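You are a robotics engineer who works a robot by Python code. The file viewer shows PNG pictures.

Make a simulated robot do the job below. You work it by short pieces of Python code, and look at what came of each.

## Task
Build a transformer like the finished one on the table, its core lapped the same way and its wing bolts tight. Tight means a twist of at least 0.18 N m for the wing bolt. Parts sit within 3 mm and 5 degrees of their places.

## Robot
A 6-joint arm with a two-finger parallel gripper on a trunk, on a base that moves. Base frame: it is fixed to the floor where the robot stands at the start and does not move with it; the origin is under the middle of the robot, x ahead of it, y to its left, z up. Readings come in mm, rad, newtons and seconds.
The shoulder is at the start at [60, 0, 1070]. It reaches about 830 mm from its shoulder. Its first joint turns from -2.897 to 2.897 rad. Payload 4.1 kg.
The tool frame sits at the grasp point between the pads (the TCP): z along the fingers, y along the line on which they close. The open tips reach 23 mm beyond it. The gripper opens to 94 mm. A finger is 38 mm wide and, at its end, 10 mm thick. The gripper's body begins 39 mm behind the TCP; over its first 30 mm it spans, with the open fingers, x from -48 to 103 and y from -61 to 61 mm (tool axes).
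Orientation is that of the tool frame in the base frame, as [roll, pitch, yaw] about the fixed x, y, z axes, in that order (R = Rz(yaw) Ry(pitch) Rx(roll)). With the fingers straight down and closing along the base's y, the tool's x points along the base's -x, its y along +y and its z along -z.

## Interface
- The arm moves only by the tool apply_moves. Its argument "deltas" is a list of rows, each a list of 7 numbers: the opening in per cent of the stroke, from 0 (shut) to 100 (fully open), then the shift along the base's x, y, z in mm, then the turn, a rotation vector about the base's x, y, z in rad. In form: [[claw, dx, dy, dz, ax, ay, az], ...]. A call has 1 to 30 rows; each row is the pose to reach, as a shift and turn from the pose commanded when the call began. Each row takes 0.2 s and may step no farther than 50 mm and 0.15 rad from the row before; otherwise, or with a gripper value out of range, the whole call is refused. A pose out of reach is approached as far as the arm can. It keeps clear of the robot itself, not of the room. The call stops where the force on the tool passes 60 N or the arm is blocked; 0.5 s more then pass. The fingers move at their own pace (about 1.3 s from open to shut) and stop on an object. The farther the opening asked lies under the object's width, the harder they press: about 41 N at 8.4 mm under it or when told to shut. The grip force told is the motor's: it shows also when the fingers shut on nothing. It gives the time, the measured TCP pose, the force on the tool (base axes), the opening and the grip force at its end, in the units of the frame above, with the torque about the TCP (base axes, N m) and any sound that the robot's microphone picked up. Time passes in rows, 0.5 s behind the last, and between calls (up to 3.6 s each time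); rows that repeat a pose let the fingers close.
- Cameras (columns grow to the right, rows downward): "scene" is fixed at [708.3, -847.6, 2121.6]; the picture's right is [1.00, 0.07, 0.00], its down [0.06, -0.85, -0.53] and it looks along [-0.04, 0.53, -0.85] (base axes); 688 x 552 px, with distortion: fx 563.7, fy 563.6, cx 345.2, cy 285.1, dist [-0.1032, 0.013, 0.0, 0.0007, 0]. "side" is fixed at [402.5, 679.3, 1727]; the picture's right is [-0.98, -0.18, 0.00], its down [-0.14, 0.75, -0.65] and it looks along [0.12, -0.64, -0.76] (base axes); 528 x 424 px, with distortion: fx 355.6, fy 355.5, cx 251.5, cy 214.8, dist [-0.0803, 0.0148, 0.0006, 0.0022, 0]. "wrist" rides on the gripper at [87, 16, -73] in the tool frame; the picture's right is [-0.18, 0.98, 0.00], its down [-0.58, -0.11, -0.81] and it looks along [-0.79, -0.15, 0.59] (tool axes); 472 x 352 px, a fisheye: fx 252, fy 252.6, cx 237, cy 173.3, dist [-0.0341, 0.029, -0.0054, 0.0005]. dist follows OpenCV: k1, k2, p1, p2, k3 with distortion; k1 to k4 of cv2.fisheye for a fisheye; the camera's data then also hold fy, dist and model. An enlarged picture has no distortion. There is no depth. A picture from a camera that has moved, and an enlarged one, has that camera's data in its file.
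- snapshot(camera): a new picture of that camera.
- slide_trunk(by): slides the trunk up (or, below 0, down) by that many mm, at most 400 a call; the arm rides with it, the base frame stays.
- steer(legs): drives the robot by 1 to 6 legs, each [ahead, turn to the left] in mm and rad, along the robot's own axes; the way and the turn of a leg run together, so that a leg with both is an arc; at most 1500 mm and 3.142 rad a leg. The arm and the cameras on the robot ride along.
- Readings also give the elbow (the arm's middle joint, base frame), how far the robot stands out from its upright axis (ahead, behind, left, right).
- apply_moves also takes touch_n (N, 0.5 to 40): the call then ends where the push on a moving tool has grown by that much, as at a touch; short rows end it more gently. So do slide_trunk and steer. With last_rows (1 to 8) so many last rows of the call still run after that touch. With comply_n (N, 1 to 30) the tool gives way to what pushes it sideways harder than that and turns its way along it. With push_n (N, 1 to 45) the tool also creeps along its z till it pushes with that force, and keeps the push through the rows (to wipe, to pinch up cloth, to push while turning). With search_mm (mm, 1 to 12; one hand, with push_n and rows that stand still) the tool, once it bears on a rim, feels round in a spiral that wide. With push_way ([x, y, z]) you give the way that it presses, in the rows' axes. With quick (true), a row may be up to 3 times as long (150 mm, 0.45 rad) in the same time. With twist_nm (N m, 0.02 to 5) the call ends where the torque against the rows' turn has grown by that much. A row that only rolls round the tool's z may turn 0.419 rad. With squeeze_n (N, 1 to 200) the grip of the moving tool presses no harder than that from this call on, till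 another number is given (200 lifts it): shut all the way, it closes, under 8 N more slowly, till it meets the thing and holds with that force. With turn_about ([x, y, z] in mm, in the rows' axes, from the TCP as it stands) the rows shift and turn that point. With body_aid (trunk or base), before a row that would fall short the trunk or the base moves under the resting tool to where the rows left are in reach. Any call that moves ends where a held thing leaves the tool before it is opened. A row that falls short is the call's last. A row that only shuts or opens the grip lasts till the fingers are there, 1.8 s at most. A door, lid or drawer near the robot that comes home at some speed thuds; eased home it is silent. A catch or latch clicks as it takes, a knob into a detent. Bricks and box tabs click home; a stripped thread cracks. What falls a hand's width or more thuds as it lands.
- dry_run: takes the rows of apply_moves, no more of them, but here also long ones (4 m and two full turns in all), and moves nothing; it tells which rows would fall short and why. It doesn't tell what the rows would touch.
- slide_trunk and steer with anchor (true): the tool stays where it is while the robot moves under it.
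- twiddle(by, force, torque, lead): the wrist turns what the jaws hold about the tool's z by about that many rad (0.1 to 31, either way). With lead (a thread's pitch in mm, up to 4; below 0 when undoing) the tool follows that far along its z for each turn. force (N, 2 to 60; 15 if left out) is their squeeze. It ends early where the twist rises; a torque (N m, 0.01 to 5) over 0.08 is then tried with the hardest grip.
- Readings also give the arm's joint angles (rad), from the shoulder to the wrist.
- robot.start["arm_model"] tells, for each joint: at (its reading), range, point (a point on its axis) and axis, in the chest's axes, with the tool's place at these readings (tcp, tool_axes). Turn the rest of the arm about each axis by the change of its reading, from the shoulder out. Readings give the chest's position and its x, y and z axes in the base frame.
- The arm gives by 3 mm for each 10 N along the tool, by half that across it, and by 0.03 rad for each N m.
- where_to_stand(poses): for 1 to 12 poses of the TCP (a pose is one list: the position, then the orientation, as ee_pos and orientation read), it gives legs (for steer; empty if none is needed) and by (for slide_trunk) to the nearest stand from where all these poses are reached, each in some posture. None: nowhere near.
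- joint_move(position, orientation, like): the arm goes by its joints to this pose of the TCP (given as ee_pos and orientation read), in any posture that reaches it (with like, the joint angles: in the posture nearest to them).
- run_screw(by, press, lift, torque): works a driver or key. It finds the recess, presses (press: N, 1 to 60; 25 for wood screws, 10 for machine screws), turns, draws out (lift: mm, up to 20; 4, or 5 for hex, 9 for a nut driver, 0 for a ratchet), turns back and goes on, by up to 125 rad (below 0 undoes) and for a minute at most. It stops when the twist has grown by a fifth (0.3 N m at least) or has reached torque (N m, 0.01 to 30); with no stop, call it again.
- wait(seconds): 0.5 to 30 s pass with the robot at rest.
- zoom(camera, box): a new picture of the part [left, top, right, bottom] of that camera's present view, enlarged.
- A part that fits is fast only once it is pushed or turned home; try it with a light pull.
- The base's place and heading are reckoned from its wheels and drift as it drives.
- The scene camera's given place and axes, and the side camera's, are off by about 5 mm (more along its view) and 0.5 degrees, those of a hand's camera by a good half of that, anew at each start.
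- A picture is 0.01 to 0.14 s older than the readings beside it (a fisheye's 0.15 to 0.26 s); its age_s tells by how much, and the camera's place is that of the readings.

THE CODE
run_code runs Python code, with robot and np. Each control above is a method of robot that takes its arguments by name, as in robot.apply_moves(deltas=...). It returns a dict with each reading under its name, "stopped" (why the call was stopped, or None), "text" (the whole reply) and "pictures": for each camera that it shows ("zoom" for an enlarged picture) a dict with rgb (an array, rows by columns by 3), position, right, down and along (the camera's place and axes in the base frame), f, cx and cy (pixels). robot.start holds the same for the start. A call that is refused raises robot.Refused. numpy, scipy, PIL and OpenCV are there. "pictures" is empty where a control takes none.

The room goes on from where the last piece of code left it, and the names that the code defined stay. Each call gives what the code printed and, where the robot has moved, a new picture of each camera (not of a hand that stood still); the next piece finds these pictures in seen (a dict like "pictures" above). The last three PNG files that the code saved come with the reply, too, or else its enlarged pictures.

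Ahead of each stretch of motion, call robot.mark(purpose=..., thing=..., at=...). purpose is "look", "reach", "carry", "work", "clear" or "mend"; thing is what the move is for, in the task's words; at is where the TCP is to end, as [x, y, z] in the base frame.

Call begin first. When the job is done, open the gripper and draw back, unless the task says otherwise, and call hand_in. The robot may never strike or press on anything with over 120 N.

Request:
begin()

```text
The code runs in /workdir/runs/start0.
time_s: 0.0
ee_pos: [334.5, -356.0, 1056.3]
orientation: [-3.142, 0.001, 3.141]
contact_force: [0.3, -0.2, -0.2]
torque: [-0.01, 0.0, 0.0]
width: 94.0
grasp_force: 0.1
joint angles: [0.911, 0.326, 0.0, 1.717, 0.0, 1.1, -0.911]
elbow: [142.2, -105.5, 1355.0]
trunk travel left (down, up): [-500.0, 90.0]
robot x, y, heading: [1.0, 2.3, -0.003]
stands out: [389.0, 255.0, 270.0, 417.0]
chest position: [0.3, 0.5, 1070.2]
chest axes: [[1.0, 0.0, 0.0], [0.0, 1.0, 0.0], [0.0, 0.0, 1.0]]
at 0 s; pictures: scene, wrist, side
```

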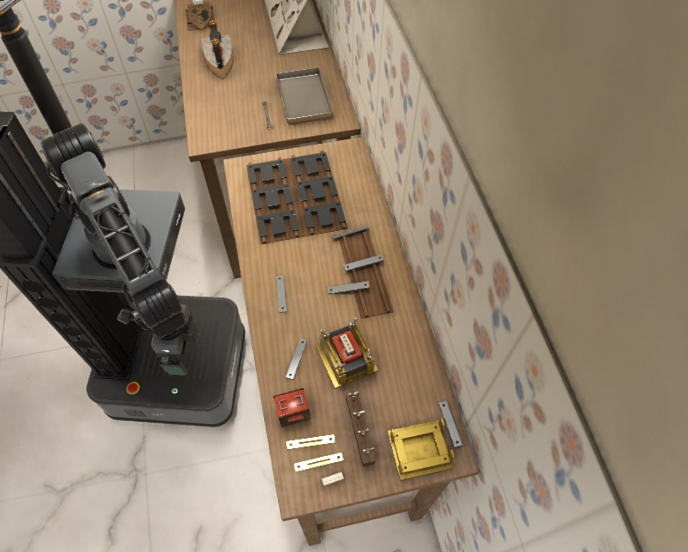

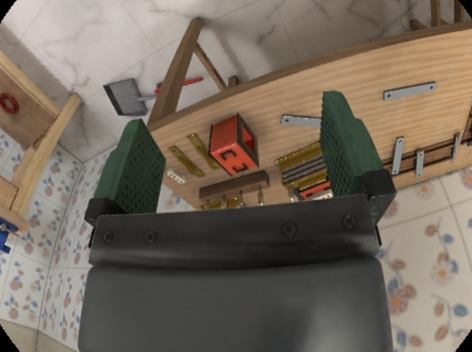

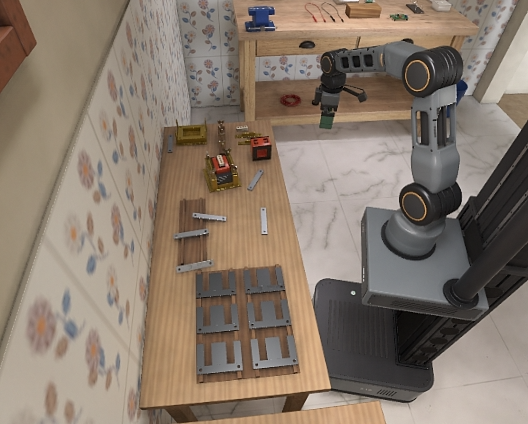

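```python
import cv2, json
from PIL import Image
print(robot.start.keys())
print(robot.start['arm_model'])
for k,v in robot.start['pictures'].items():
    print(k,{a:(b if a!='rgb' else b.shape) for a,b in v.items()})
z1=robot.zoom(camera='scene',box=[300,305,400,395])
z2=robot.zoom(camera='scene',box=[375,390,475,490])
z3=robot.zoom(camera='scene',box=[265,380,385,495])
print(z1.keys()); print(z1['text'])
print({a:(b if a!='rgb' else b.shape) for a,b in z1['pictures']['zoom'].items()})
```

```text
dict_keys(['stopped', 'text', 'time_s', 'ee_pos', 'orientation', 'contact_force', 'torque', 'width', 'grasp_force', 'joint angles', 'elbow', 'trunk travel left (down, up)', 'robot x, y, heading', 'stands out', 'chest position', 'chest axes', 'pictures', 'arm_model'])
{'at': [0.91176, 0.32585, 0.0, 1.71653, 0.0, 1.09921, -0.91159], 'range': [[-2.86234, 2.86234], [-1.46608, 2.05949], [0.0, 0.0], [0.03491, 2.56563], [-2.86234, 2.86234], [-2.00713, 2.00713], [-3.00197, 3.00197]], 'point': [[60.0, 0.0, -160.8], [60.0, 0.0, 0.1], [78.4, -23.7, 88.8], [142.2, -106.1, 284.2], [211.1, -195.0, 267.5], [336.1, -356.3, 163.5], [336.1, -356.3, 93.5]], 'axis': [[0.0, 0.0, -1.0], [0.7906, 0.6124, 0.0], [0.0, 0.0, 0.0], [0.7906, 0.6124, 0.0], [0.5455, -0.7043, -0.4543], [0.7905, 0.6124, -0.0001], [-0.0001, -0.0001, -1.0]], 'slides': [False, False, False, False, False, False, False], 'tcp': [336.1, -356.3, -13.5], 'tool_axes': [[-1.0, 0.0, 0.0001], [0.0, 1.0, -0.0001], [-0.0001, -0.0001, -1.0]]}
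scene {'position': array([ 708.3, -847.6, 2121.6]), 'right': array([0.9975, 0.071 , 0.    ]), 'down': array([ 0.0603, -0.8479, -0.5268]), 'along': array([-0.0374,  0.5254, -0.85  ]), 'f': 563.7, 'cx': 345.2, 'cy': 285.1, 'fy': 563.6, 'dist': array([-0.1032,  0.013 ,  0.    ,  0.0007,  0.    ]), 'model': 'radial', 'age_s': 0.024, 'rgb': (552, 688, 3)}
wrist {'position': array([ 247.5, -340.5, 1129.8]), 'right': array([0.1843, 0.9829, 0.0011]), 'down': array([ 0.5822, -0.11  ,  0.8056]), 'along': array([ 0.7919, -0.1479, -0.5925]), 'f': 252.0, 'cx': 237.0, 'cy': 173.3, 'fy': 252.6, 'dist': array([-0.0341,  0.029 , -0.0054,  0.0005]), 'model': 'fisheye', 'age_s': 0.224, 'rgb': (352, 472, 3)}
side {'position': array([ 402.5,  679.3, 1727. ]), 'right': array([-0.9833, -0.1822,  0.    ]), 'down': array([-0.139 ,  0.75  , -0.6467]), 'along': array([ 0.1178, -0.6359, -0.7627]), 'f': 355.6, 'cx': 251.5, 'cy': 214.8, 'fy': 355.5, 'dist': array([-0.0803,  0.0148,  0.0006,  0.0022,  0.    ]), 'model': 'radial', 'age_s': 0.044, 'rgb': (424, 528, 3)}
dict_keys(['stopped', 'text', '6.05 times; it has an f, cx and cy of its own', 'pictures'])
6.05 times; it has an f, cx and cy of its own
{'position': array([ 708.3, -847.6, 2121.6]), 'right': array([0.9975, 0.071 , 0.    ]), 'down': array([ 0.0603, -0.8479, -0.5268]), 'along': array([-0.0374,  0.5254, -0.85  ]), 'f': 3412.8, 'cx': 314.8, 'cy': -120.7, 'age_s': 0.024, 'rgb': (548, 688, 3)}
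at 0 s; pictures: 002_zoom.png, 003_zoom.png, 004_zoom.png
```

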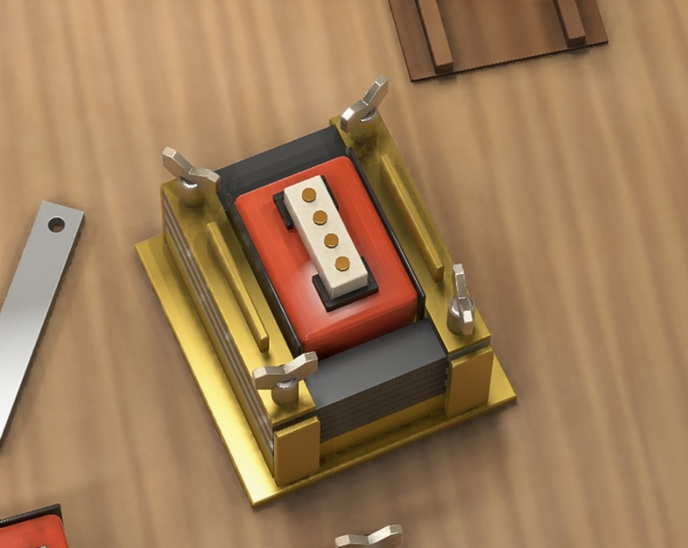

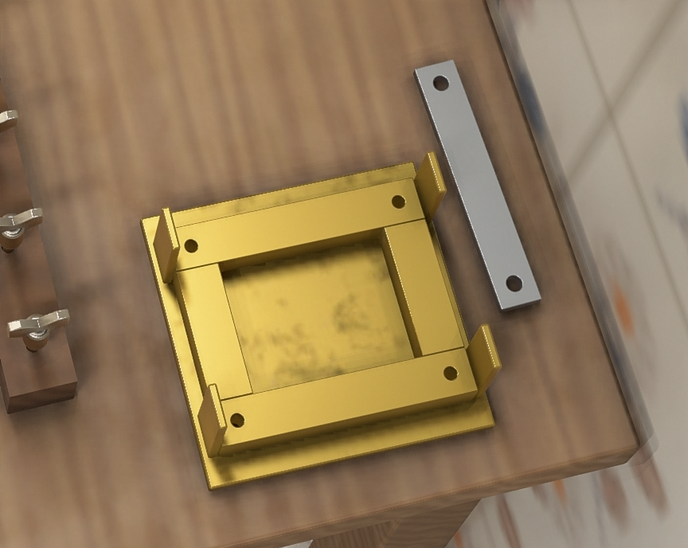

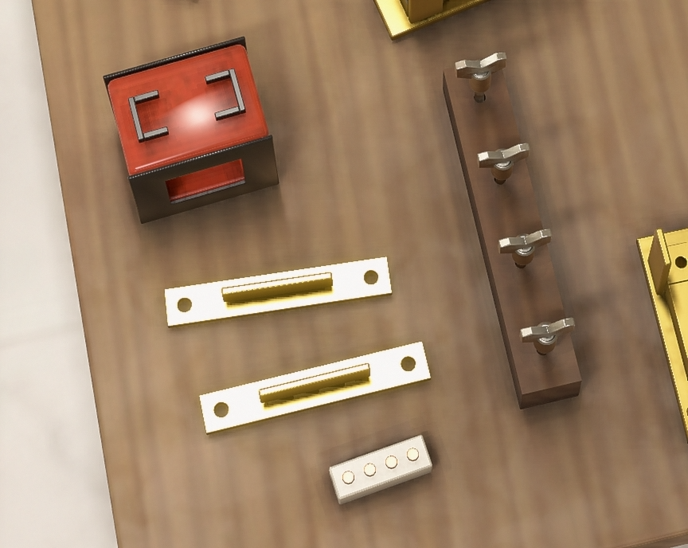

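```python
z4=robot.zoom(camera='scene',box=[240,145,355,245])
z5=robot.zoom(camera='scene',box=[265,220,400,325])
z6=robot.zoom(camera='side',box=[190,140,255,200])
```

```text
at 0 s; pictures: 005_zoom.png, 006_zoom.png, 007_zoom.png
```

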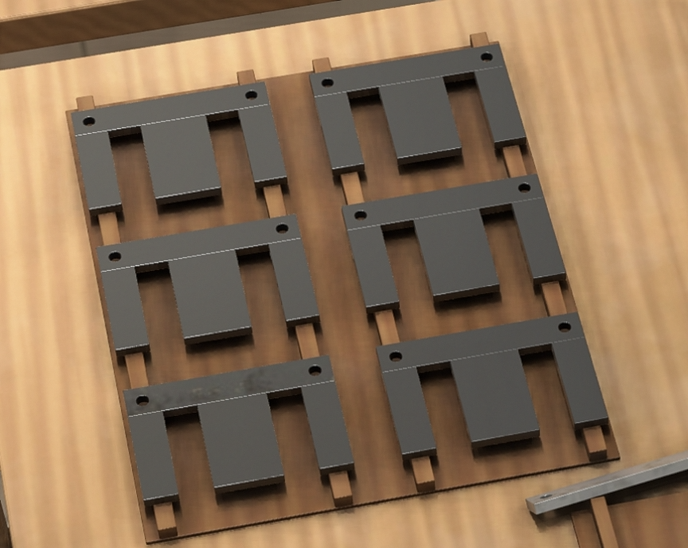

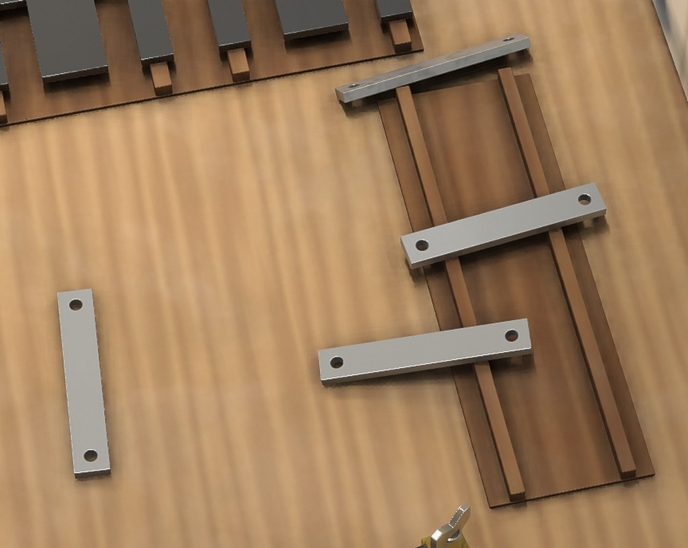

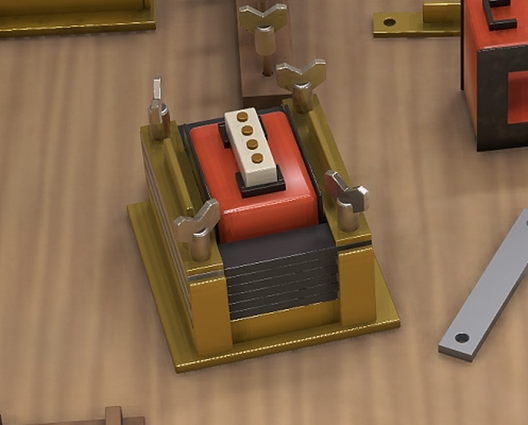

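```python
z7=robot.zoom(camera='side',box=[185,260,305,390])
z8=robot.zoom(camera='side',box=[160,110,290,200])
z9=robot.zoom(camera='side',box=[165,190,275,280])
```

```text
at 0 s; pictures: 008_zoom.png, 009_zoom.png, 010_zoom.png
```

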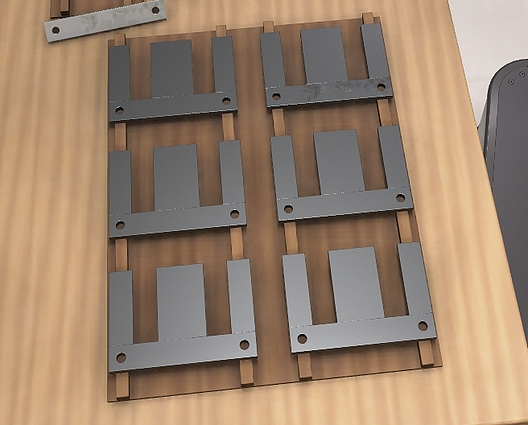

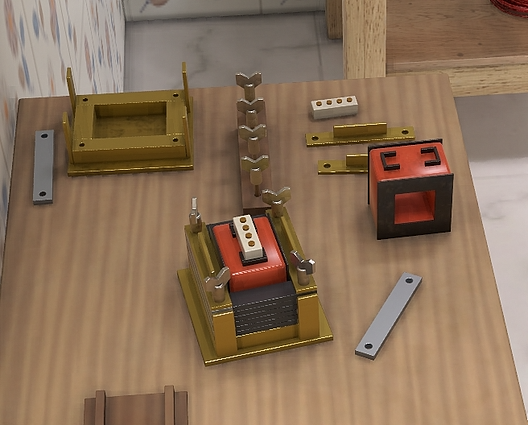

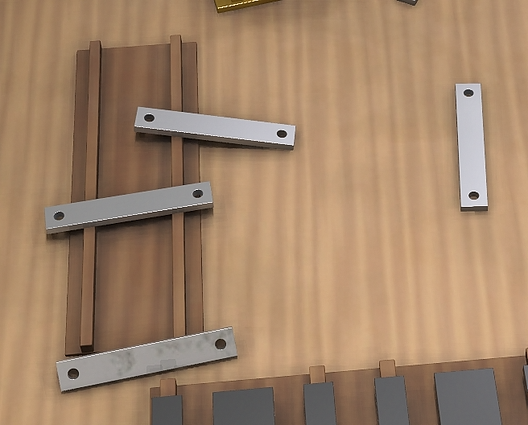

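```python
def save(name,img,scale=1):
    im=Image.fromarray(img)
    if scale!=1: im=im.resize((int(im.width*scale),int(im.height*scale)),Image.LANCZOS)
    im.save(name)
a=robot.zoom(camera='scene',box=[312,335,362,390])['pictures']['zoom']
b=robot.zoom(camera='side',box=[200,150,246,196])['pictures']['zoom']
c=robot.zoom(camera='wrist',box=[270,135,345,205])['pictures']['zoom']
print(a['f'],b['f'],c['f'])
```

```text
5571.2 3262.6 1421.3
at 0 s; pictures: 011_zoom.png, 012_zoom.png, 013_zoom.png
```

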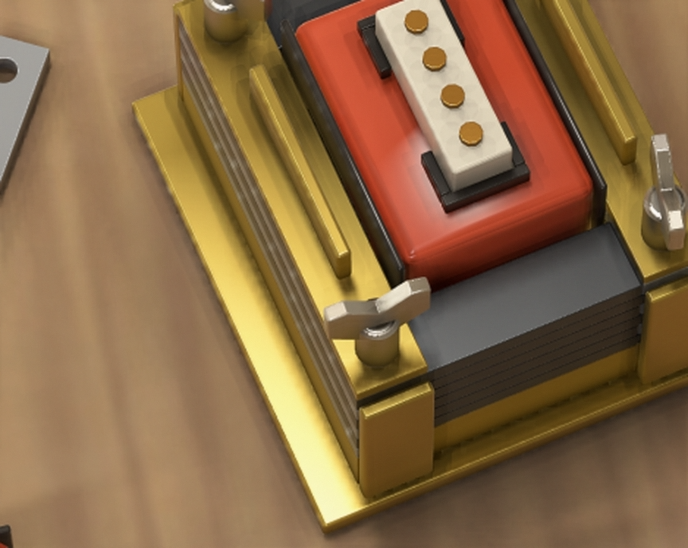

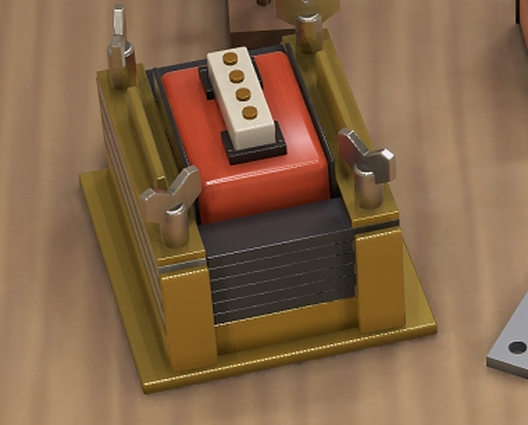

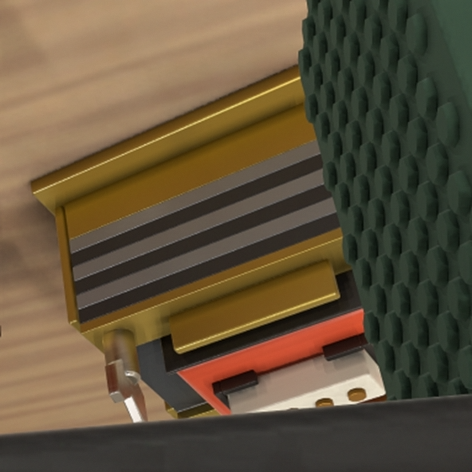

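```python
from scipy.spatial.transform import Rotation as Rot
from scipy.optimize import least_squares
np.set_printoptions(precision=2,suppress=True,linewidth=160)
def camR(c): return np.array([c['right'],c['down'],c['along']],float)
def ray(c,uv):
    uv=np.array(uv,float).reshape(-1,1,2)
    K=np.array([[c['f'],0,c['cx']],[0,c.get('fy',c['f']),c['cy']],[0,0,1.]])
    m=c.get('model')
    if m=='fisheye': n=cv2.fisheye.undistortPoints(uv,K,np.array(c['dist'],float))
    elif m=='radial': n=cv2.undistortPoints(uv,K,np.array(c['dist'],float))
    else: n=(uv-[c['cx'],c['cy']])/c['f']
    n=n.reshape(-1,2); d=np.c_[n,np.ones(len(n))]@camR(c)
    d/=np.linalg.norm(d,axis=1)[:,None]
    return d if len(d)>1 else d[0]
def proj(c,P):
    P=np.array(P,float).reshape(-1,3)
    q=(P-c['position'])@camR(c).T
    m=c.get('model')
    if m=='fisheye':
        r=np.hypot(q[:,0],q[:,1]); th=np.arctan2(r,q[:,2]); k=c['dist']
        td=th*(1+k[0]*th**2+k[1]*th**4+k[2]*th**6+k[3]*th**8)
        n=q[:,:2]*(td/np.maximum(r,1e-9))[:,None]
    else:
        n=q[:,:2]/q[:,2:]
        if m=='radial':
            k=c['dist']; r2=(n**2).sum(1); x,y=n.T; s=1+k[0]*r2+k[1]*r2**2+k[4]*r2**3
            n=np.c_[x*s+2*k[2]*x*y+k[3]*(r2+2*x*x),y*s+k[2]*(r2+2*y*y)+2*k[3]*x*y]
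    return n*[c['f'],c.get('fy',c['f'])]+[c['cx'],c['cy']]
def onz(c,uv,z):
    d=np.atleast_2d(ray(c,uv)); t=(z-c['position'][2])/d[:,2]
    P=c['position']+d*t[:,None]
    return P if len(P)>1 else P[0]
def tri(obs):
    A=np.zeros((3,3));b=np.zeros(3)
    for c,uv in obs:
        d=ray(c,uv);M=np.eye(3)-np.outer(d,d);A+=M;b+=M@c['position']
    P=np.linalg.solve(A,b)
    e=[np.linalg.norm(np.cross(P-c['position'],ray(c,uv))) for c,uv in obs]
    return P,np.array(e)
Z={i:z['pictures']['zoom'] for i,z in enumerate([z1,z2,z3,z4,z5,z6,z7,z8,z9],1)}
S0=robot.start['pictures']
print('I table',tri([(Z[5],(75.5,304)),(Z[9],(474,195))]),tri([(Z[5],(90.5,455.5)),(Z[9],(468.5,92.5))]))
print('I mid',tri([(Z[5],(421.5,245)),(Z[9],(198,193.5))]),tri([(Z[5],(584.5,199)),(Z[9],(59,215.5))]))
print('I slant',tri([(Z[5],(336.5,362)),(Z[9],(282,133.5))]),tri([(Z[5],(511.5,336)),(Z[9],(149,118))]))
print('I fallen',tri([(Z[5],(353,86)),(Z[9],(221,344))]),tri([(Z[5],(510,40)),(Z[9],(73.5,373))]))
print('E',tri([(Z[4],(89,121)),(Z[7],(423,326))]),tri([(Z[4],(251,95)),(Z[7],(302,339))]))
print('E',tri([(Z[4],(395.5,356)),(Z[7],(226,101))]),tri([(Z[4],(564.5,327)),(Z[7],(119.5,110))]))
print('frame',tri([(Z[2],(191,246)),(Z[8],(172,141))]),tri([(Z[2],(398.5,202)),(Z[8],(84,145))]),tri([(Z[2],(237,420)),(Z[8],(170,92))]),tri([(Z[2],(450.5,373)),(Z[8],(90.5,95.5))]))
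print('I back',tri([(Z[2],(440.5,83)),(Z[8],(42,194))]),tri([(Z[2],(514,283.5)),(Z[8],(45,136))]))
```

```text
I table (array([479.14, -26.02, 809.5 ]), array([10.87, 10.87])) (array([ 498.78, -118.97,  809.  ]), array([10.26, 10.26]))
I mid (array([663.92,  18.4 , 822.91]), array([10.64, 10.64])) (array([750.99,  55.01, 824.12]), array([10.47, 10.47]))
I slant (array([623.  , -53.12, 811.85]), array([10.3, 10.3])) (array([715.39, -38.14, 825.88]), array([10.17, 10.17]))
I fallen (array([618.33, 128.47, 816.03]), array([11.57, 11.57])) (array([704.78, 167.5 , 817.14]), array([10.99, 10.99]))
E (array([336.71, 372.7 , 821.21]), array([13.81, 13.81])) (array([427.5 , 399.95, 822.62]), array([13.94, 13.94]))
E (array([530.47, 212.59, 822.85]), array([12.43, 12.43])) (array([620.75, 239.4 , 824.4 ]), array([12.11, 12.11]))
frame (array([ 809.95, -448.49,  825.72]), array([8.98, 8.98])) (array([ 897.95, -423.43,  827.19]), array([6.12, 6.12])) (array([ 831.57, -522.66,  830.24]), array([9.84, 9.84])) (array([ 916.45, -498.48,  832.1 ]), array([4.18, 4.18]))
I back (array([ 921.91, -360.54,  810.76]), array([7.89, 7.89])) (array([ 951.1 , -450.72,  810.49]), array([6.66, 6.66]))
at 0 s; pictures: none, as the robot has not moved
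```

```python
g1=robot.zoom(camera='scene',box=[120,290,230,400])['pictures']['zoom']
g2=robot.zoom(camera='side',box=[295,65,375,135])['pictures']['zoom']
g3=robot.zoom(camera='wrist',box=[60,90,220,250])['pictures']['zoom']
for g in (g1,g2,g3): print({a:(b if a!='rgb' else b.shape) for a,b in g.items()})
```

```text
{'position': array([ 708.3, -847.6, 2121.6]), 'right': array([1.  , 0.07, 0.  ]), 'down': array([ 0.06, -0.85, -0.53]), 'along': array([-0.04,  0.53, -0.85]), 'f': 2743.7, 'cx': 1186.1, 'cy': -23.9, 'age_s': 0.024, 'rgb': (548, 688, 3)}
{'position': array([ 402.5,  679.3, 1727. ]), 'right': array([-0.98, -0.18,  0.  ]), 'down': array([-0.14,  0.75, -0.65]), 'along': array([ 0.12, -0.64, -0.76]), 'f': 2064.4, 'cx': -228.8, 'cy': 890.4, 'age_s': 0.044, 'rgb': (425, 528, 3)}
{'position': array([ 247.5, -340.5, 1129.8]), 'right': array([0.18, 0.98, 0.  ]), 'down': array([ 0.58, -0.11,  0.81]), 'along': array([ 0.79, -0.15, -0.59]), 'f': 564.3, 'cx': 510.0, 'cy': 246.0, 'age_s': 0.224, 'rgb': (472, 472, 3)}
at 0 s; pictures: 014_zoom.png, 015_zoom.png, 016_zoom.png
```

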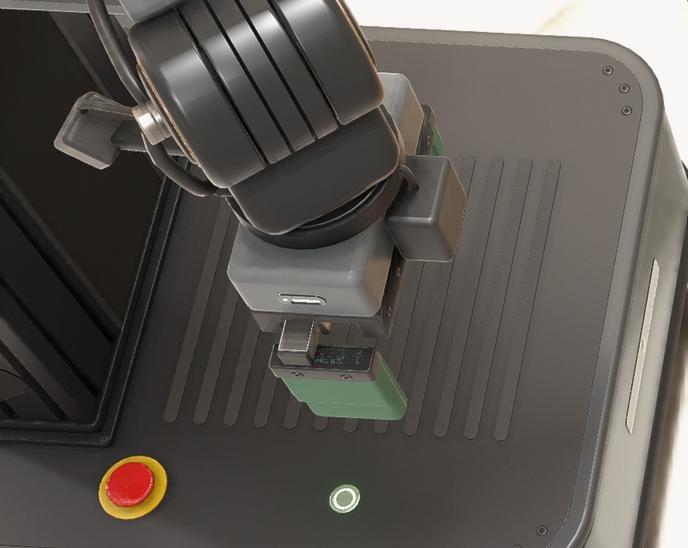

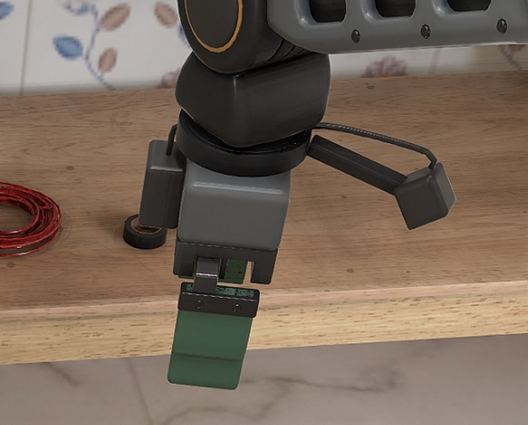

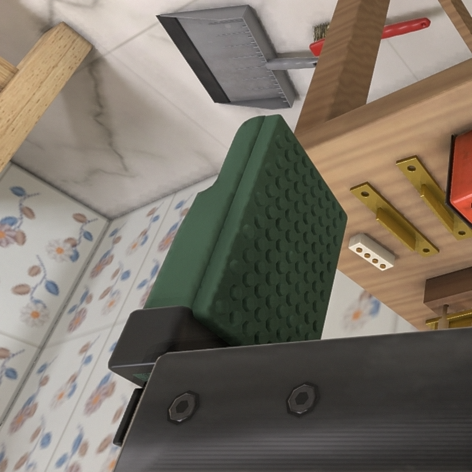

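```python
w1=robot.zoom(camera='wrist',box=[155,105,275,215])['pictures']['zoom']
w2=robot.zoom(camera='wrist',box=[372,70,472,185])['pictures']['zoom']
w3=robot.zoom(camera='wrist',box=[265,100,345,180])['pictures']['zoom']
for g in (w1,w2,w3): print({a:(b if a!='rgb' else b.shape) for a,b in g.items()})
save('w1.png',w1['rgb'],2);save('w2.png',w2['rgb'],2);save('w3.png',w3['rgb'],2)
```

```text
{'position': array([ 247.5, -340.5, 1129.8]), 'right': array([0.18, 0.98, 0.  ]), 'down': array([ 0.58, -0.11,  0.81]), 'along': array([ 0.79, -0.15, -0.59]), 'f': 935.8, 'cx': 325.7, 'cy': 290.1, 'age_s': 0.224, 'rgb': (472, 472, 3)}
{'position': array([ 247.5, -340.5, 1129.8]), 'right': array([0.18, 0.98, 0.  ]), 'down': array([ 0.58, -0.11,  0.81]), 'along': array([ 0.79, -0.15, -0.59]), 'f': 514.0, 'cx': -308.4, 'cy': 389.2, 'age_s': 0.224, 'rgb': (472, 472, 3)}
{'position': array([ 247.5, -340.5, 1129.8]), 'right': array([0.18, 0.98, 0.  ]), 'down': array([ 0.58, -0.11,  0.81]), 'along': array([ 0.79, -0.15, -0.59]), 'f': 1295.4, 'cx': -144.5, 'cy': 426.0, 'age_s': 0.224, 'rgb': (472, 472, 3)}
at 0 s; pictures: w1.png, w2.png, w3.png
```

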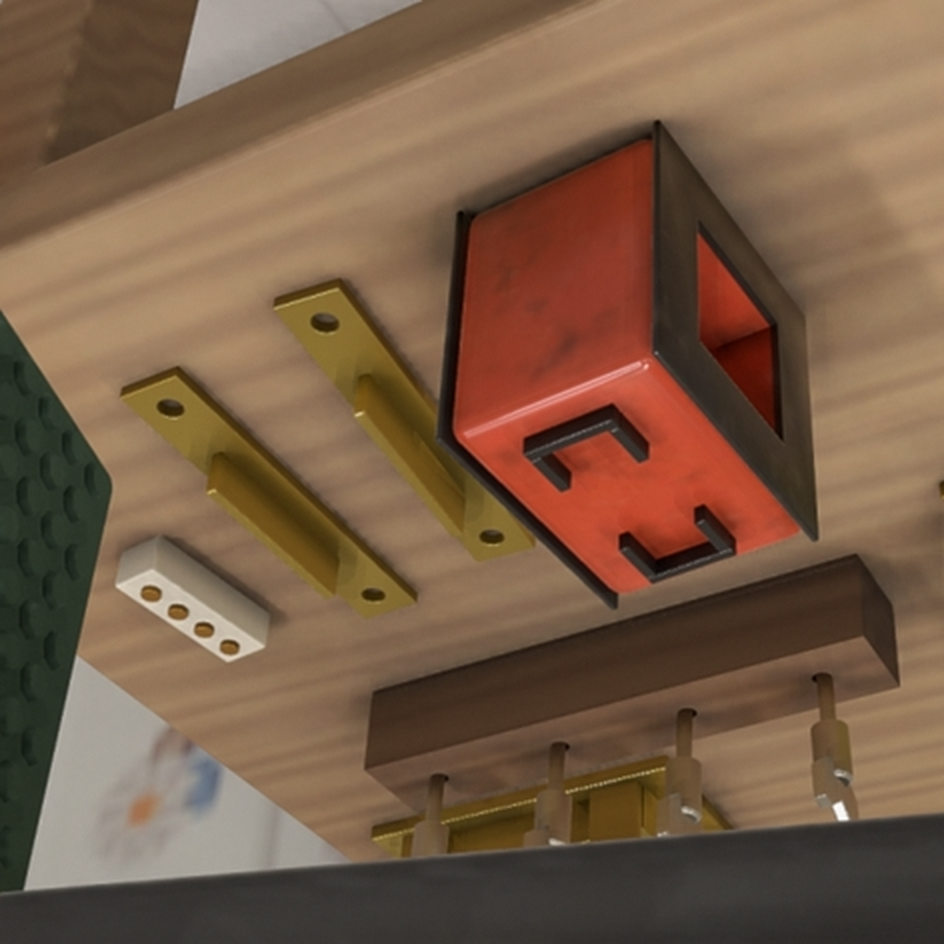

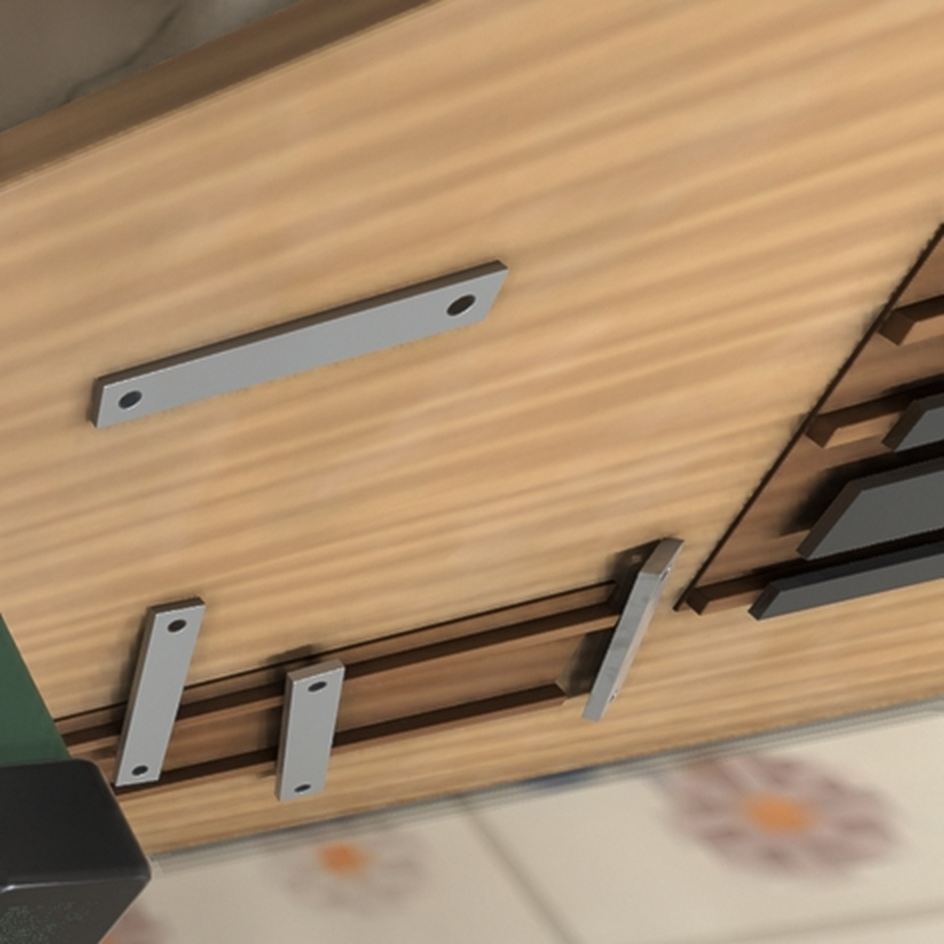

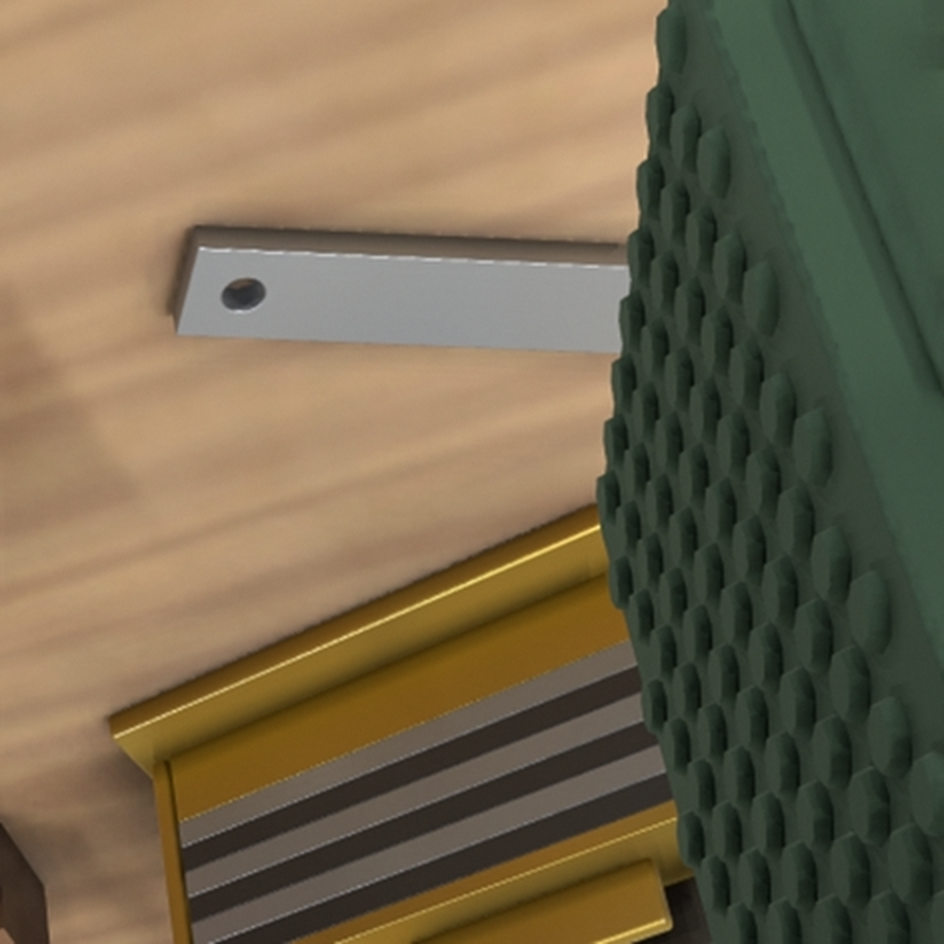

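```python
def h(p): return ((p[0]+0.5)/2-0.5,(p[1]+0.5)/2-0.5)
S,D,W='scene','side','wrist'
OBS={
'ItA':[(S,Z[5],(75.5,304)),(D,Z[9],(474,195)),(W,w2,h((461,305)))],
'ItB':[(S,Z[5],(90.5,455.5)),(D,Z[9],(468.5,92.5)),(W,w2,h((130,400)))],
'ImA':[(S,Z[5],(421.5,245)),(D,Z[9],(198,193.5)),(W,w2,h((318,686.5)))],
'ImB':[(S,Z[5],(584.5,199)),(D,Z[9],(59,215.5)),(W,w2,h((302.5,789)))],
'IsA':[(S,Z[5],(336.5,362)),(D,Z[9],(282,133.5)),(W,w2,h((177,625.5)))],
'IsB':[(S,Z[5],(511.5,336)),(D,Z[9],(149,118)),(W,w2,h((139.5,770.5)))],
'IfA':[(S,Z[5],(353,86)),(D,Z[9],(221,344))],
'IfB':[(S,Z[5],(510,40)),(D,Z[9],(73.5,373))],
's1A':[(S,Z[3],(184.5,304.5)),(W,w1,h((325,322)))],
's1B':[(S,Z[3],(371,277)),(W,w1,h((492,537))),(D,Z[6],(389.5,22))],
's2A':[(S,Z[3],(221.5,410)),(W,w1,h((170.5,408))),(D,Z[8],(405,133))],
's2B':[(S,Z[3],(408,363.5)),(W,w1,h((373,595.5))),(D,Z[8],(315,137))],
't1':[(S,Z[3],(348.5,477.5)),(W,w1,h((151,594))),(D,Z[8],(350,100))],
't4':[(S,Z[3],(413,454.5)),(W,w1,h((229,647.5))),(D,Z[8],(318,103))],
'c1':[(S,Z[3],(104,77)),(W,w1,h((656,353)))],
'c2':[(S,Z[3],(246,38)),(W,w1,h((817,540)))],
'c3':[(S,Z[3],(130,178)),(W,w1,h((438,443)))],
'c4':[(S,Z[3],(273,137)),(W,w1,h((617,608)))],
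'InA':[(D,Z[8],(411,280)),(W,w3,h((243,294)))],
'InB':[(S,Z[1],(56,224)),(D,Z[8],(368,346)),(D,Z[6],(462,338))],
'E1a':[(S,Z[4],(89,121)),(D,Z[7],(423,326))],'E1b':[(S,Z[4],(251,95)),(D,Z[7],(302,339))],
'E2a':[(S,Z[4],(327.5,83)),(D,Z[7],(244,345))],'E2b':[(S,Z[4],(486.5,57)),(D,Z[7],(121,358))],
'E3a':[(S,Z[4],(114.5,256.5)),(D,Z[7],(400.5,198))],'E3b':[(S,Z[4],(282,229)),(D,Z[7],(288.5,209))],
'E4a':[(S,Z[4],(360.5,215)),(D,Z[7],(234.5,214))],'E4b':[(S,Z[4],(524.5,187.5)),(D,Z[7],(120.5,225.5))],
'E5a':[(S,Z[4],(142,400)),(D,Z[7],(381,86))],'E5b':[(S,Z[4],(315,370.5)),(D,Z[7],(276.5,96))],
'E6a':[(S,Z[4],(395.5,356)),(D,Z[7],(226,101))],'E6b':[(S,Z[4],(564.5,327)),(D,Z[7],(119.5,110))],
'F1':[(S,Z[2],(191,246)),(D,Z[8],(172,141))],'F2':[(S,Z[2],(398.5,202)),(D,Z[8],(84,145))],
'F3':[(S,Z[2],(237,420)),(D,Z[8],(178,92))],'F4':[(S,Z[2],(450.5,373)),(D,Z[8],(90.5,95.5))],
'IbA':[(S,Z[2],(440.5,83)),(D,Z[8],(42,194))],'IbB':[(S,Z[2],(514,283.5)),(D,Z[8],(45,136))],
}
KNOWN=[(S,g1,(358,418),(334.5,-356-56,1033.5)),(D,g2,(202,387),(334.5,-356+56,1033.5))]
def fixcam(c,p):
    R=camR(c); R2=Rot.from_rotvec(p[3:]).as_matrix()@R
    d=dict(c); d['right'],d['down'],d['along']=R2; d['position']=np.array(c['position'])+p[:3]@R
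    return d
names=list(OBS)
X0=np.array([tri([(c,uv) for _,c,uv in OBS[n]])[0] for n in names])
ci={S:0,D:1,W:2}
sig=np.array([[4,4,7,.006,.006,.006]]*2+[[2,2,3,.004,.004,.004]])
flat=[['ItA','ItB','InA','InB','IbA','IbB'],['F1','F2','F3','F4'],[n for n in names if n[0]=='E']+['ImA','ImB'],['s1A','s1B','s2A','s2B'],['c1','c2','c3','c4']]
def res(x):
    cp=x[:18].reshape(3,6); X=x[18:].reshape(-1,3); r=[(cp/sig).ravel()]
    for n,P in zip(names,X):
        for k,c,uv in OBS[n]: r.append((proj(fixcam(c,cp[ci[k]]),P)[0]-uv)/0.7)
    for k,c,uv,P in KNOWN: r.append((proj(fixcam(c,cp[ci[k]]),P)[0]-uv)/4)
    for g in flat:
        z=X[[names.index(n) for n in g],2]; r.append((z-z.mean())/0.3)
    return np.concatenate(r)
sol=least_squares(res,np.r_[np.zeros(18),X0.ravel()],loss='soft_l1',x_scale='jac')
CP=sol.x[:18].reshape(3,6); PT=dict(zip(names,sol.x[18:].reshape(-1,3)))
print(CP[:,:3],np.degrees(CP[:,3:]),sol.cost)
for n in names: print(n,PT[n],[np.round(proj(fixcam(c,CP[ci[k]]),PT[n])[0]-uv,1).tolist() for k,c,uv in OBS[n]])
for k,c,uv,P in KNOWN: print(proj(fixcam(c,CP[ci[k]]),P)[0]-uv)
for p in ['It','Im','Is','If','s1','s2','In','Ib']: 
    d=PT[p+'B']-PT[p+'A']; print(p,np.linalg.norm(d),np.degrees(np.arctan2(d[1],d[0])))
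for i in range(1,7):
    d=PT[f'E{i}b']-PT[f'E{i}a']; print(i,np.linalg.norm(d),np.degrees(np.arctan2(d[1],d[0])))
for a_,b_ in [('F1','F2'),('F3','F4'),('F3','F1'),('F4','F2'),('c1','c2'),('c3','c1')]:
    d=PT[b_]-PT[a_]; print(a_,b_,np.linalg.norm(d),np.degrees(np.arctan2(d[1],d[0])))
```

```text
[[-4.24  0.07  0.94]
 [ 4.14 -0.41 -3.67]
 [ 1.5   0.05 -5.51]] [[-0.03 -0.79 -0.62]
 [ 0.13 -0.   -0.16]
 [ 0.15 -0.11  0.2 ]] 39.65023849316432
ItA [485.43 -22.39 807.3 ] [[0.0, 0.5], [-0.1, 0.2], [0.2, -0.0]]
ItB [ 504.2  -115.56  807.21] [[0.1, 0.0], [0.0, -0.0], [0.1, -0.0]]
ImA [671.35  19.33 819.65] [[0.0, -0.3], [0.1, -0.1], [-0.1, 0.1]]
ImB [759.56  54.8  819.75] [[0.1, -0.0], [0.1, 0.1], [-0.1, -0.1]]
IsA [629.49 -51.62 808.87] [[-0.0, 0.1], [0.0, 0.1], [0.0, 0.2]]
IsB [722.55 -38.03 822.41] [[0.2, -0.2], [0.3, -0.0], [-0.1, -0.1]]
IfA [626.7  130.24 812.33] [[0.2, -0.0], [0.2, 0.0]]
IfB [714.32 168.26 812.38] [[-0.4, 0.1], [-0.5, -0.0]]
s1A [ 563.1  -480.34  804.29] [[-0.2, 0.1], [0.1, 0.2]]
s1B [ 656.12 -461.18  804.41] [[0.1, 0.1], [-0.1, 0.0], [0.1, 0.3]]
s2A [ 586.86 -530.99  804.18] [[-0.1, -0.2], [0.0, 0.2], [0.1, -1.0]]
s2B [ 677.52 -503.45  804.49] [[0.1, 0.2], [0.0, -0.1], [0.1, 1.3]]
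t1 [ 652.17 -561.91  814.33] [[-0.2, 0.0], [0.0, -0.1], [-0.5, -0.2]]
t4 [ 682.78 -549.5   814.57] [[0.1, 0.1], [0.1, 0.3], [0.9, 0.5]]
c1 [ 518.14 -387.97  871.53] [[0.2, 0.2], [0.1, -0.3]]
c2 [ 587.   -362.96  871.25] [[-0.2, -0.3], [-0.2, 0.4]]
c3 [ 537.22 -439.    871.6 ] [[0.1, 0.4], [0.3, -0.4]]
c4 [ 605.24 -413.68  871.23] [[-0.1, -0.5], [-0.4, 0.3]]
InA [ 544.03 -304.82  807.31] [[-0.8, -0.0], [-0.1, -0.3]]
InB [ 566.87 -211.99  807.11] [[0.2, -0.2], [0.5, 0.2], [0.0, -0.4]]
E1a [346.45 378.53 819.79] [[-0.2, 0.3], [-0.3, 0.3]]
E1b [437.54 404.84 819.71] [[0.1, -0.0], [0.1, -0.0]]
E2a [480.93 417.18 819.67] [[0.0, -0.2], [0.1, -0.1]]
E2b [571.95 443.56 819.68] [[0.0, -0.1], [0.0, -0.1]]
E3a [375.52 277.6  819.7 ] [[0.1, -0.1], [0.1, -0.1]]
E3b [466.74 303.69 819.62] [[-0.1, -0.3], [-0.2, -0.3]]
E4a [510.02 316.4  819.74] [[0.0, 0.1], [0.0, 0.1]]
E4b [601.1  342.8  819.69] [[-0.2, -0.0], [-0.3, -0.1]]
E5a [404.75 176.62 819.82] [[0.2, 0.3], [0.3, 0.5]]
E5b [496.03 202.85 819.71] [[-0.1, 0.0], [-0.2, -0.0]]
E6a [539.12 215.67 819.7 ] [[0.1, -0.1], [0.2, -0.1]]
E6b [630.32 241.52 819.75] [[0.0, 0.1], [0.1, 0.2]]
F1 [ 811.39 -451.06  825.71] [[0.3, -0.3], [3.6, -2.8]]
F2 [ 902.59 -426.38  825.74] [[-0.3, -0.1], [-1.5, -1.9]]
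F3 [ 831.09 -524.92  825.97] [[-0.3, 0.2], [-1.7, 1.2]]
F4 [ 922.54 -500.09  825.99] [[-0.3, 0.3], [-4.6, 2.4]]
IbA [ 926.63 -363.65  807.19] [[0.3, -0.1], [1.0, -0.1]]
IbB [ 955.43 -454.17  807.16] [[-0.0, -0.1], [-0.1, -0.3]]
[-2.53 -3.69]
[1.88 0.36]
It 95.04143808428668 -78.61026589077716
Im 95.07341077057876 21.90465487237426
Is 95.00701720269021 8.306540849893503
If 95.50972587511397 23.458297366407646
s1 94.97745447968448 11.640278052107014
s2 94.74485488391319 16.895182193024684
In 95.5973746991089 76.18011536043637
Ib 94.99344560148718 -72.3527493873878
1 94.81103044639944 16.11321132458846
2 94.76458062487389 16.157887948178516
3 94.87307163984482 15.961952919125848
4 94.8274460383841 16.165904307585894
5 94.97460180974828 16.03558711917398
6 94.7925087396177 15.824144529276191
F1 F2 94.48201824529471 15.145730432472137
F3 F4 94.76004709747184 15.191402702077774
F3 F1 76.4371054887341 104.94213030959457
F4 F2 76.36106610984031 105.15052038449515
c1 c2 73.25571437814322 19.95993626086869
c3 c1 54.484950317670496 110.49639839771007
at 0 s; pictures: none, as the robot has not moved
```

```python
from PIL import ImageDraw
def cal(k,c): return fixcam(c,CP[ci[k]])
def zoom(k,box):
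    return cal(k,robot.zoom(camera=k,box=[int(round(v)) for v in box])['pictures']['zoom'])
def zat(k,P,half=None,full=None):
    c=cal(k,(full or S0)[k]); u,v=proj(c,P)[0]; Hh,Ww=c['rgb'].shape[:2]
    if half is None: half={'scene':46,'side':35,'wrist':36}[k]
    u=np.clip(u,half,Ww-half); v=np.clip(v,half,Hh-half)
    return zoom(k,[u-half,v-half,u+half,v+half])
def Rz(a): return Rot.from_euler('z',a,degrees=True).as_matrix()
def rect(c,O,ex,ey,xr,yr,s=6,grid=10,lab=True):
    # picture of the plane O+x*ex+y*ey; x right, y up
    xs=np.arange(xr[0],xr[1],1/s); ys=np.arange(yr[1],yr[0],-1/s)
    X,Y=np.meshgrid(xs,ys); P=np.array(O)+X[...,None]*np.array(ex)+Y[...,None]*np.array(ey)
    uv=proj(c,P.reshape(-1,3)).reshape(len(ys),len(xs),2).astype(np.float32)
    im=cv2.remap(c['rgb'],uv[...,0],uv[...,1],cv2.INTER_CUBIC)
    if grid:
        ov=im.copy()
        for x in np.arange(np.ceil(xr[0]/grid)*grid,xr[1],grid):
            u=int(round((x-xr[0])*s)); cv2.line(ov,(u,0),(u,len(ys)),(0,255,255),1)
        for y in np.arange(np.ceil(yr[0]/grid)*grid,yr[1],grid):
            v=int(round((yr[1]-y)*s)); cv2.line(ov,(0,v),(len(xs),v),(0,255,255),1)
        im=cv2.addWeighted(im,0.72,ov,0.28,0)
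        if lab:
            for x in np.arange(np.ceil(xr[0]/grid)*grid,xr[1],grid): cv2.putText(im,'%g'%x,(int((x-xr[0])*s)+2,12),0,0.38,(255,255,255),1)
            for y in np.arange(np.ceil(yr[0]/grid)*grid,yr[1],grid): cv2.putText(im,'%g'%y,(2,int((yr[1]-y)*s)-2),0,0.38,(255,255,255),1)
    return im
FC=np.mean([PT['F%d'%i] for i in (1,2,3,4)],0); FA=15.1; FR=Rz(FA); print(FC)
fs=zat(S,FC,50); fd=zat(D,FC,30)
save('a.png',rect(fs,FC,FR[:,0],FR[:,1],(-80,80),(-80,80)))
save('b.png',fd['rgb'],2); save('c.png',fs['rgb'],1.5)
```

```text
[ 866.9  -475.61  825.85]
at 0 s; pictures: a.png, b.png, c.png
```

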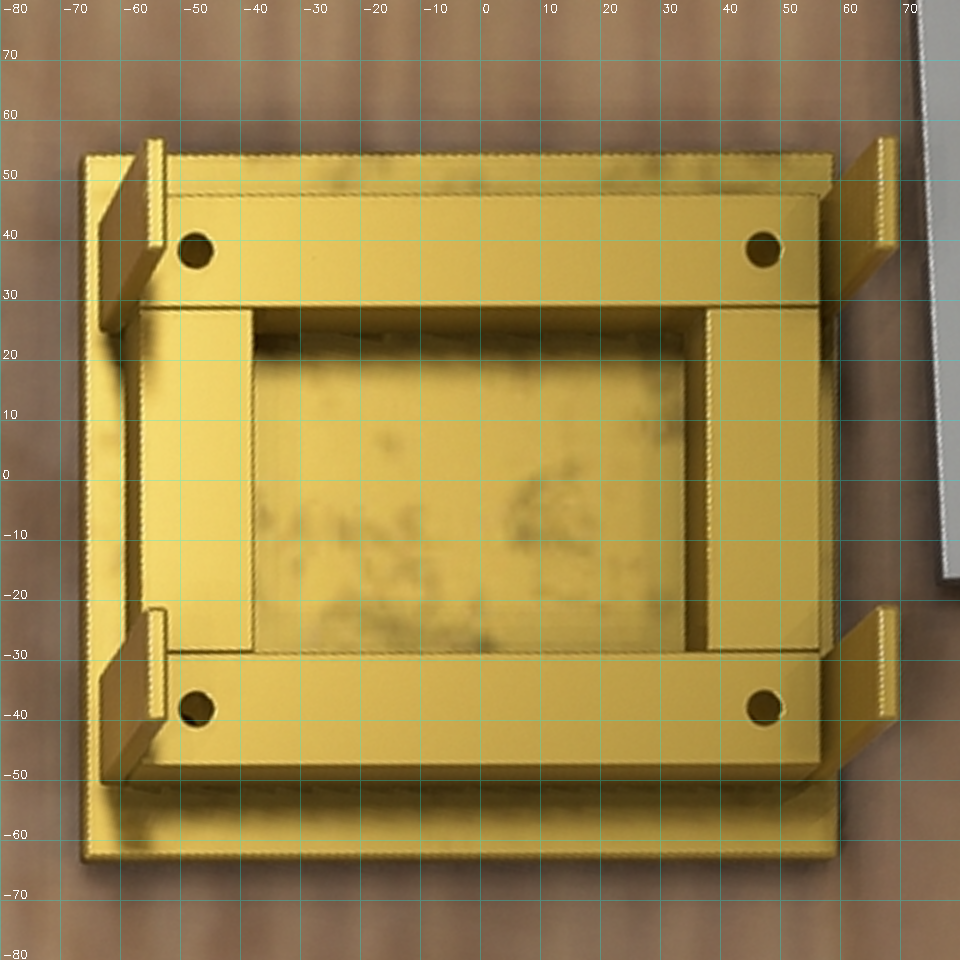

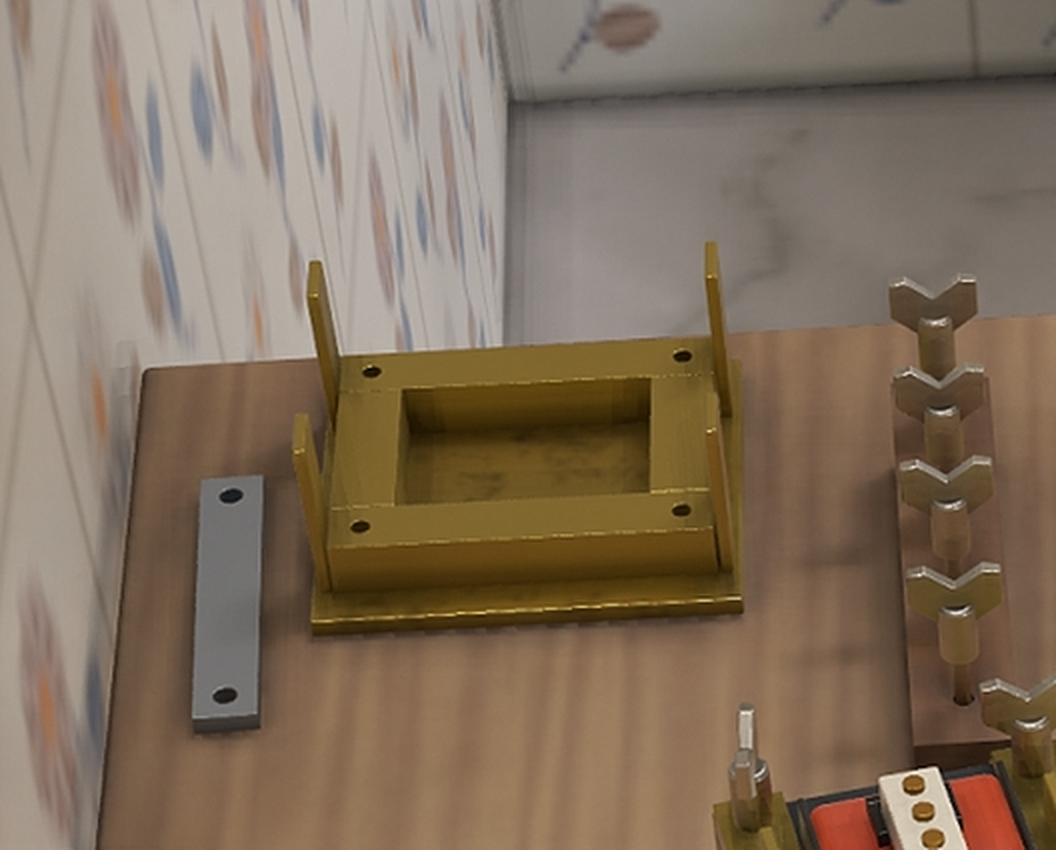

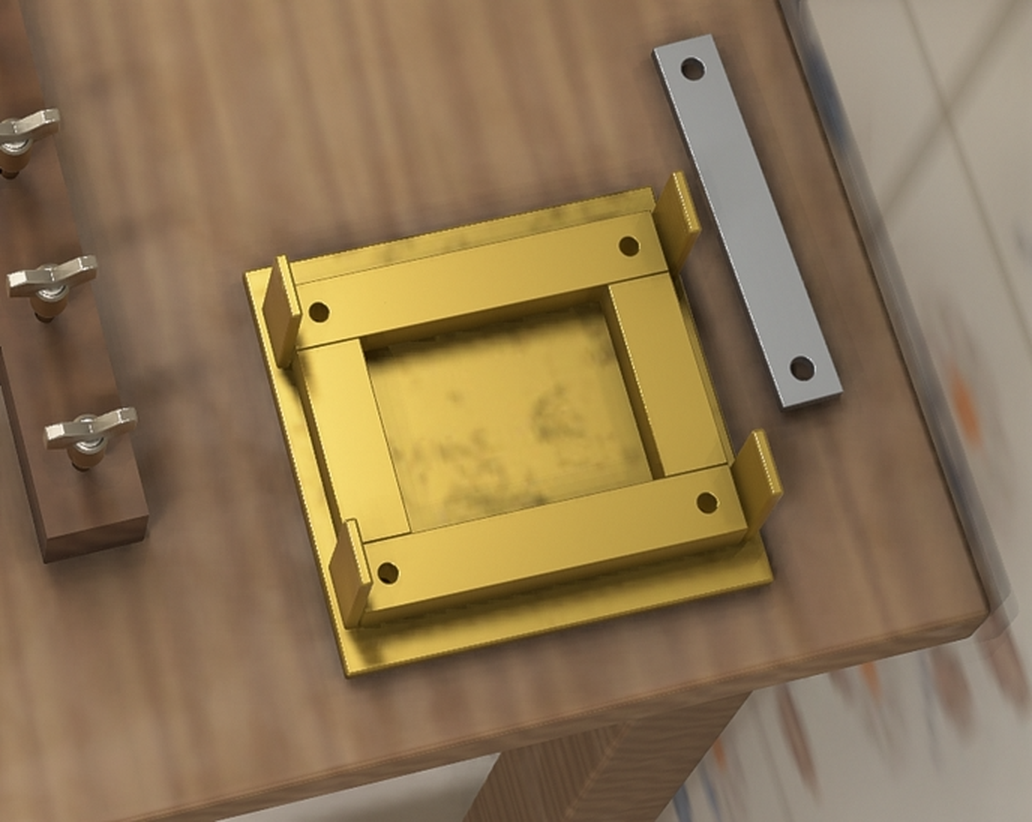

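```python
TZ=802.2
sc=cal(S,S0[S]); sd=cal(D,S0[D])
TR=Rz(16.0)
O=np.array([FC[0],FC[1],TZ])
big=zoom(S,[200,120,500,540])
save('a.png',rect(big,O,TR[:,0],TR[:,1],(-600,250),(-200,1150),s=0.9,grid=50))
big2=zoom(D,[120,100,350,424])
save('b.png',rect(big2,O,TR[:,0],TR[:,1],(-600,250),(-200,1150),s=0.9,grid=50))
c=zoom(S,[410,370,500,490])
save('c.png',rect(c,O,TR[:,0],TR[:,1],(0,170),(-130,150),s=4,grid=10))
```

```text
at 0 s; pictures: a.png, b.png, c.png
```

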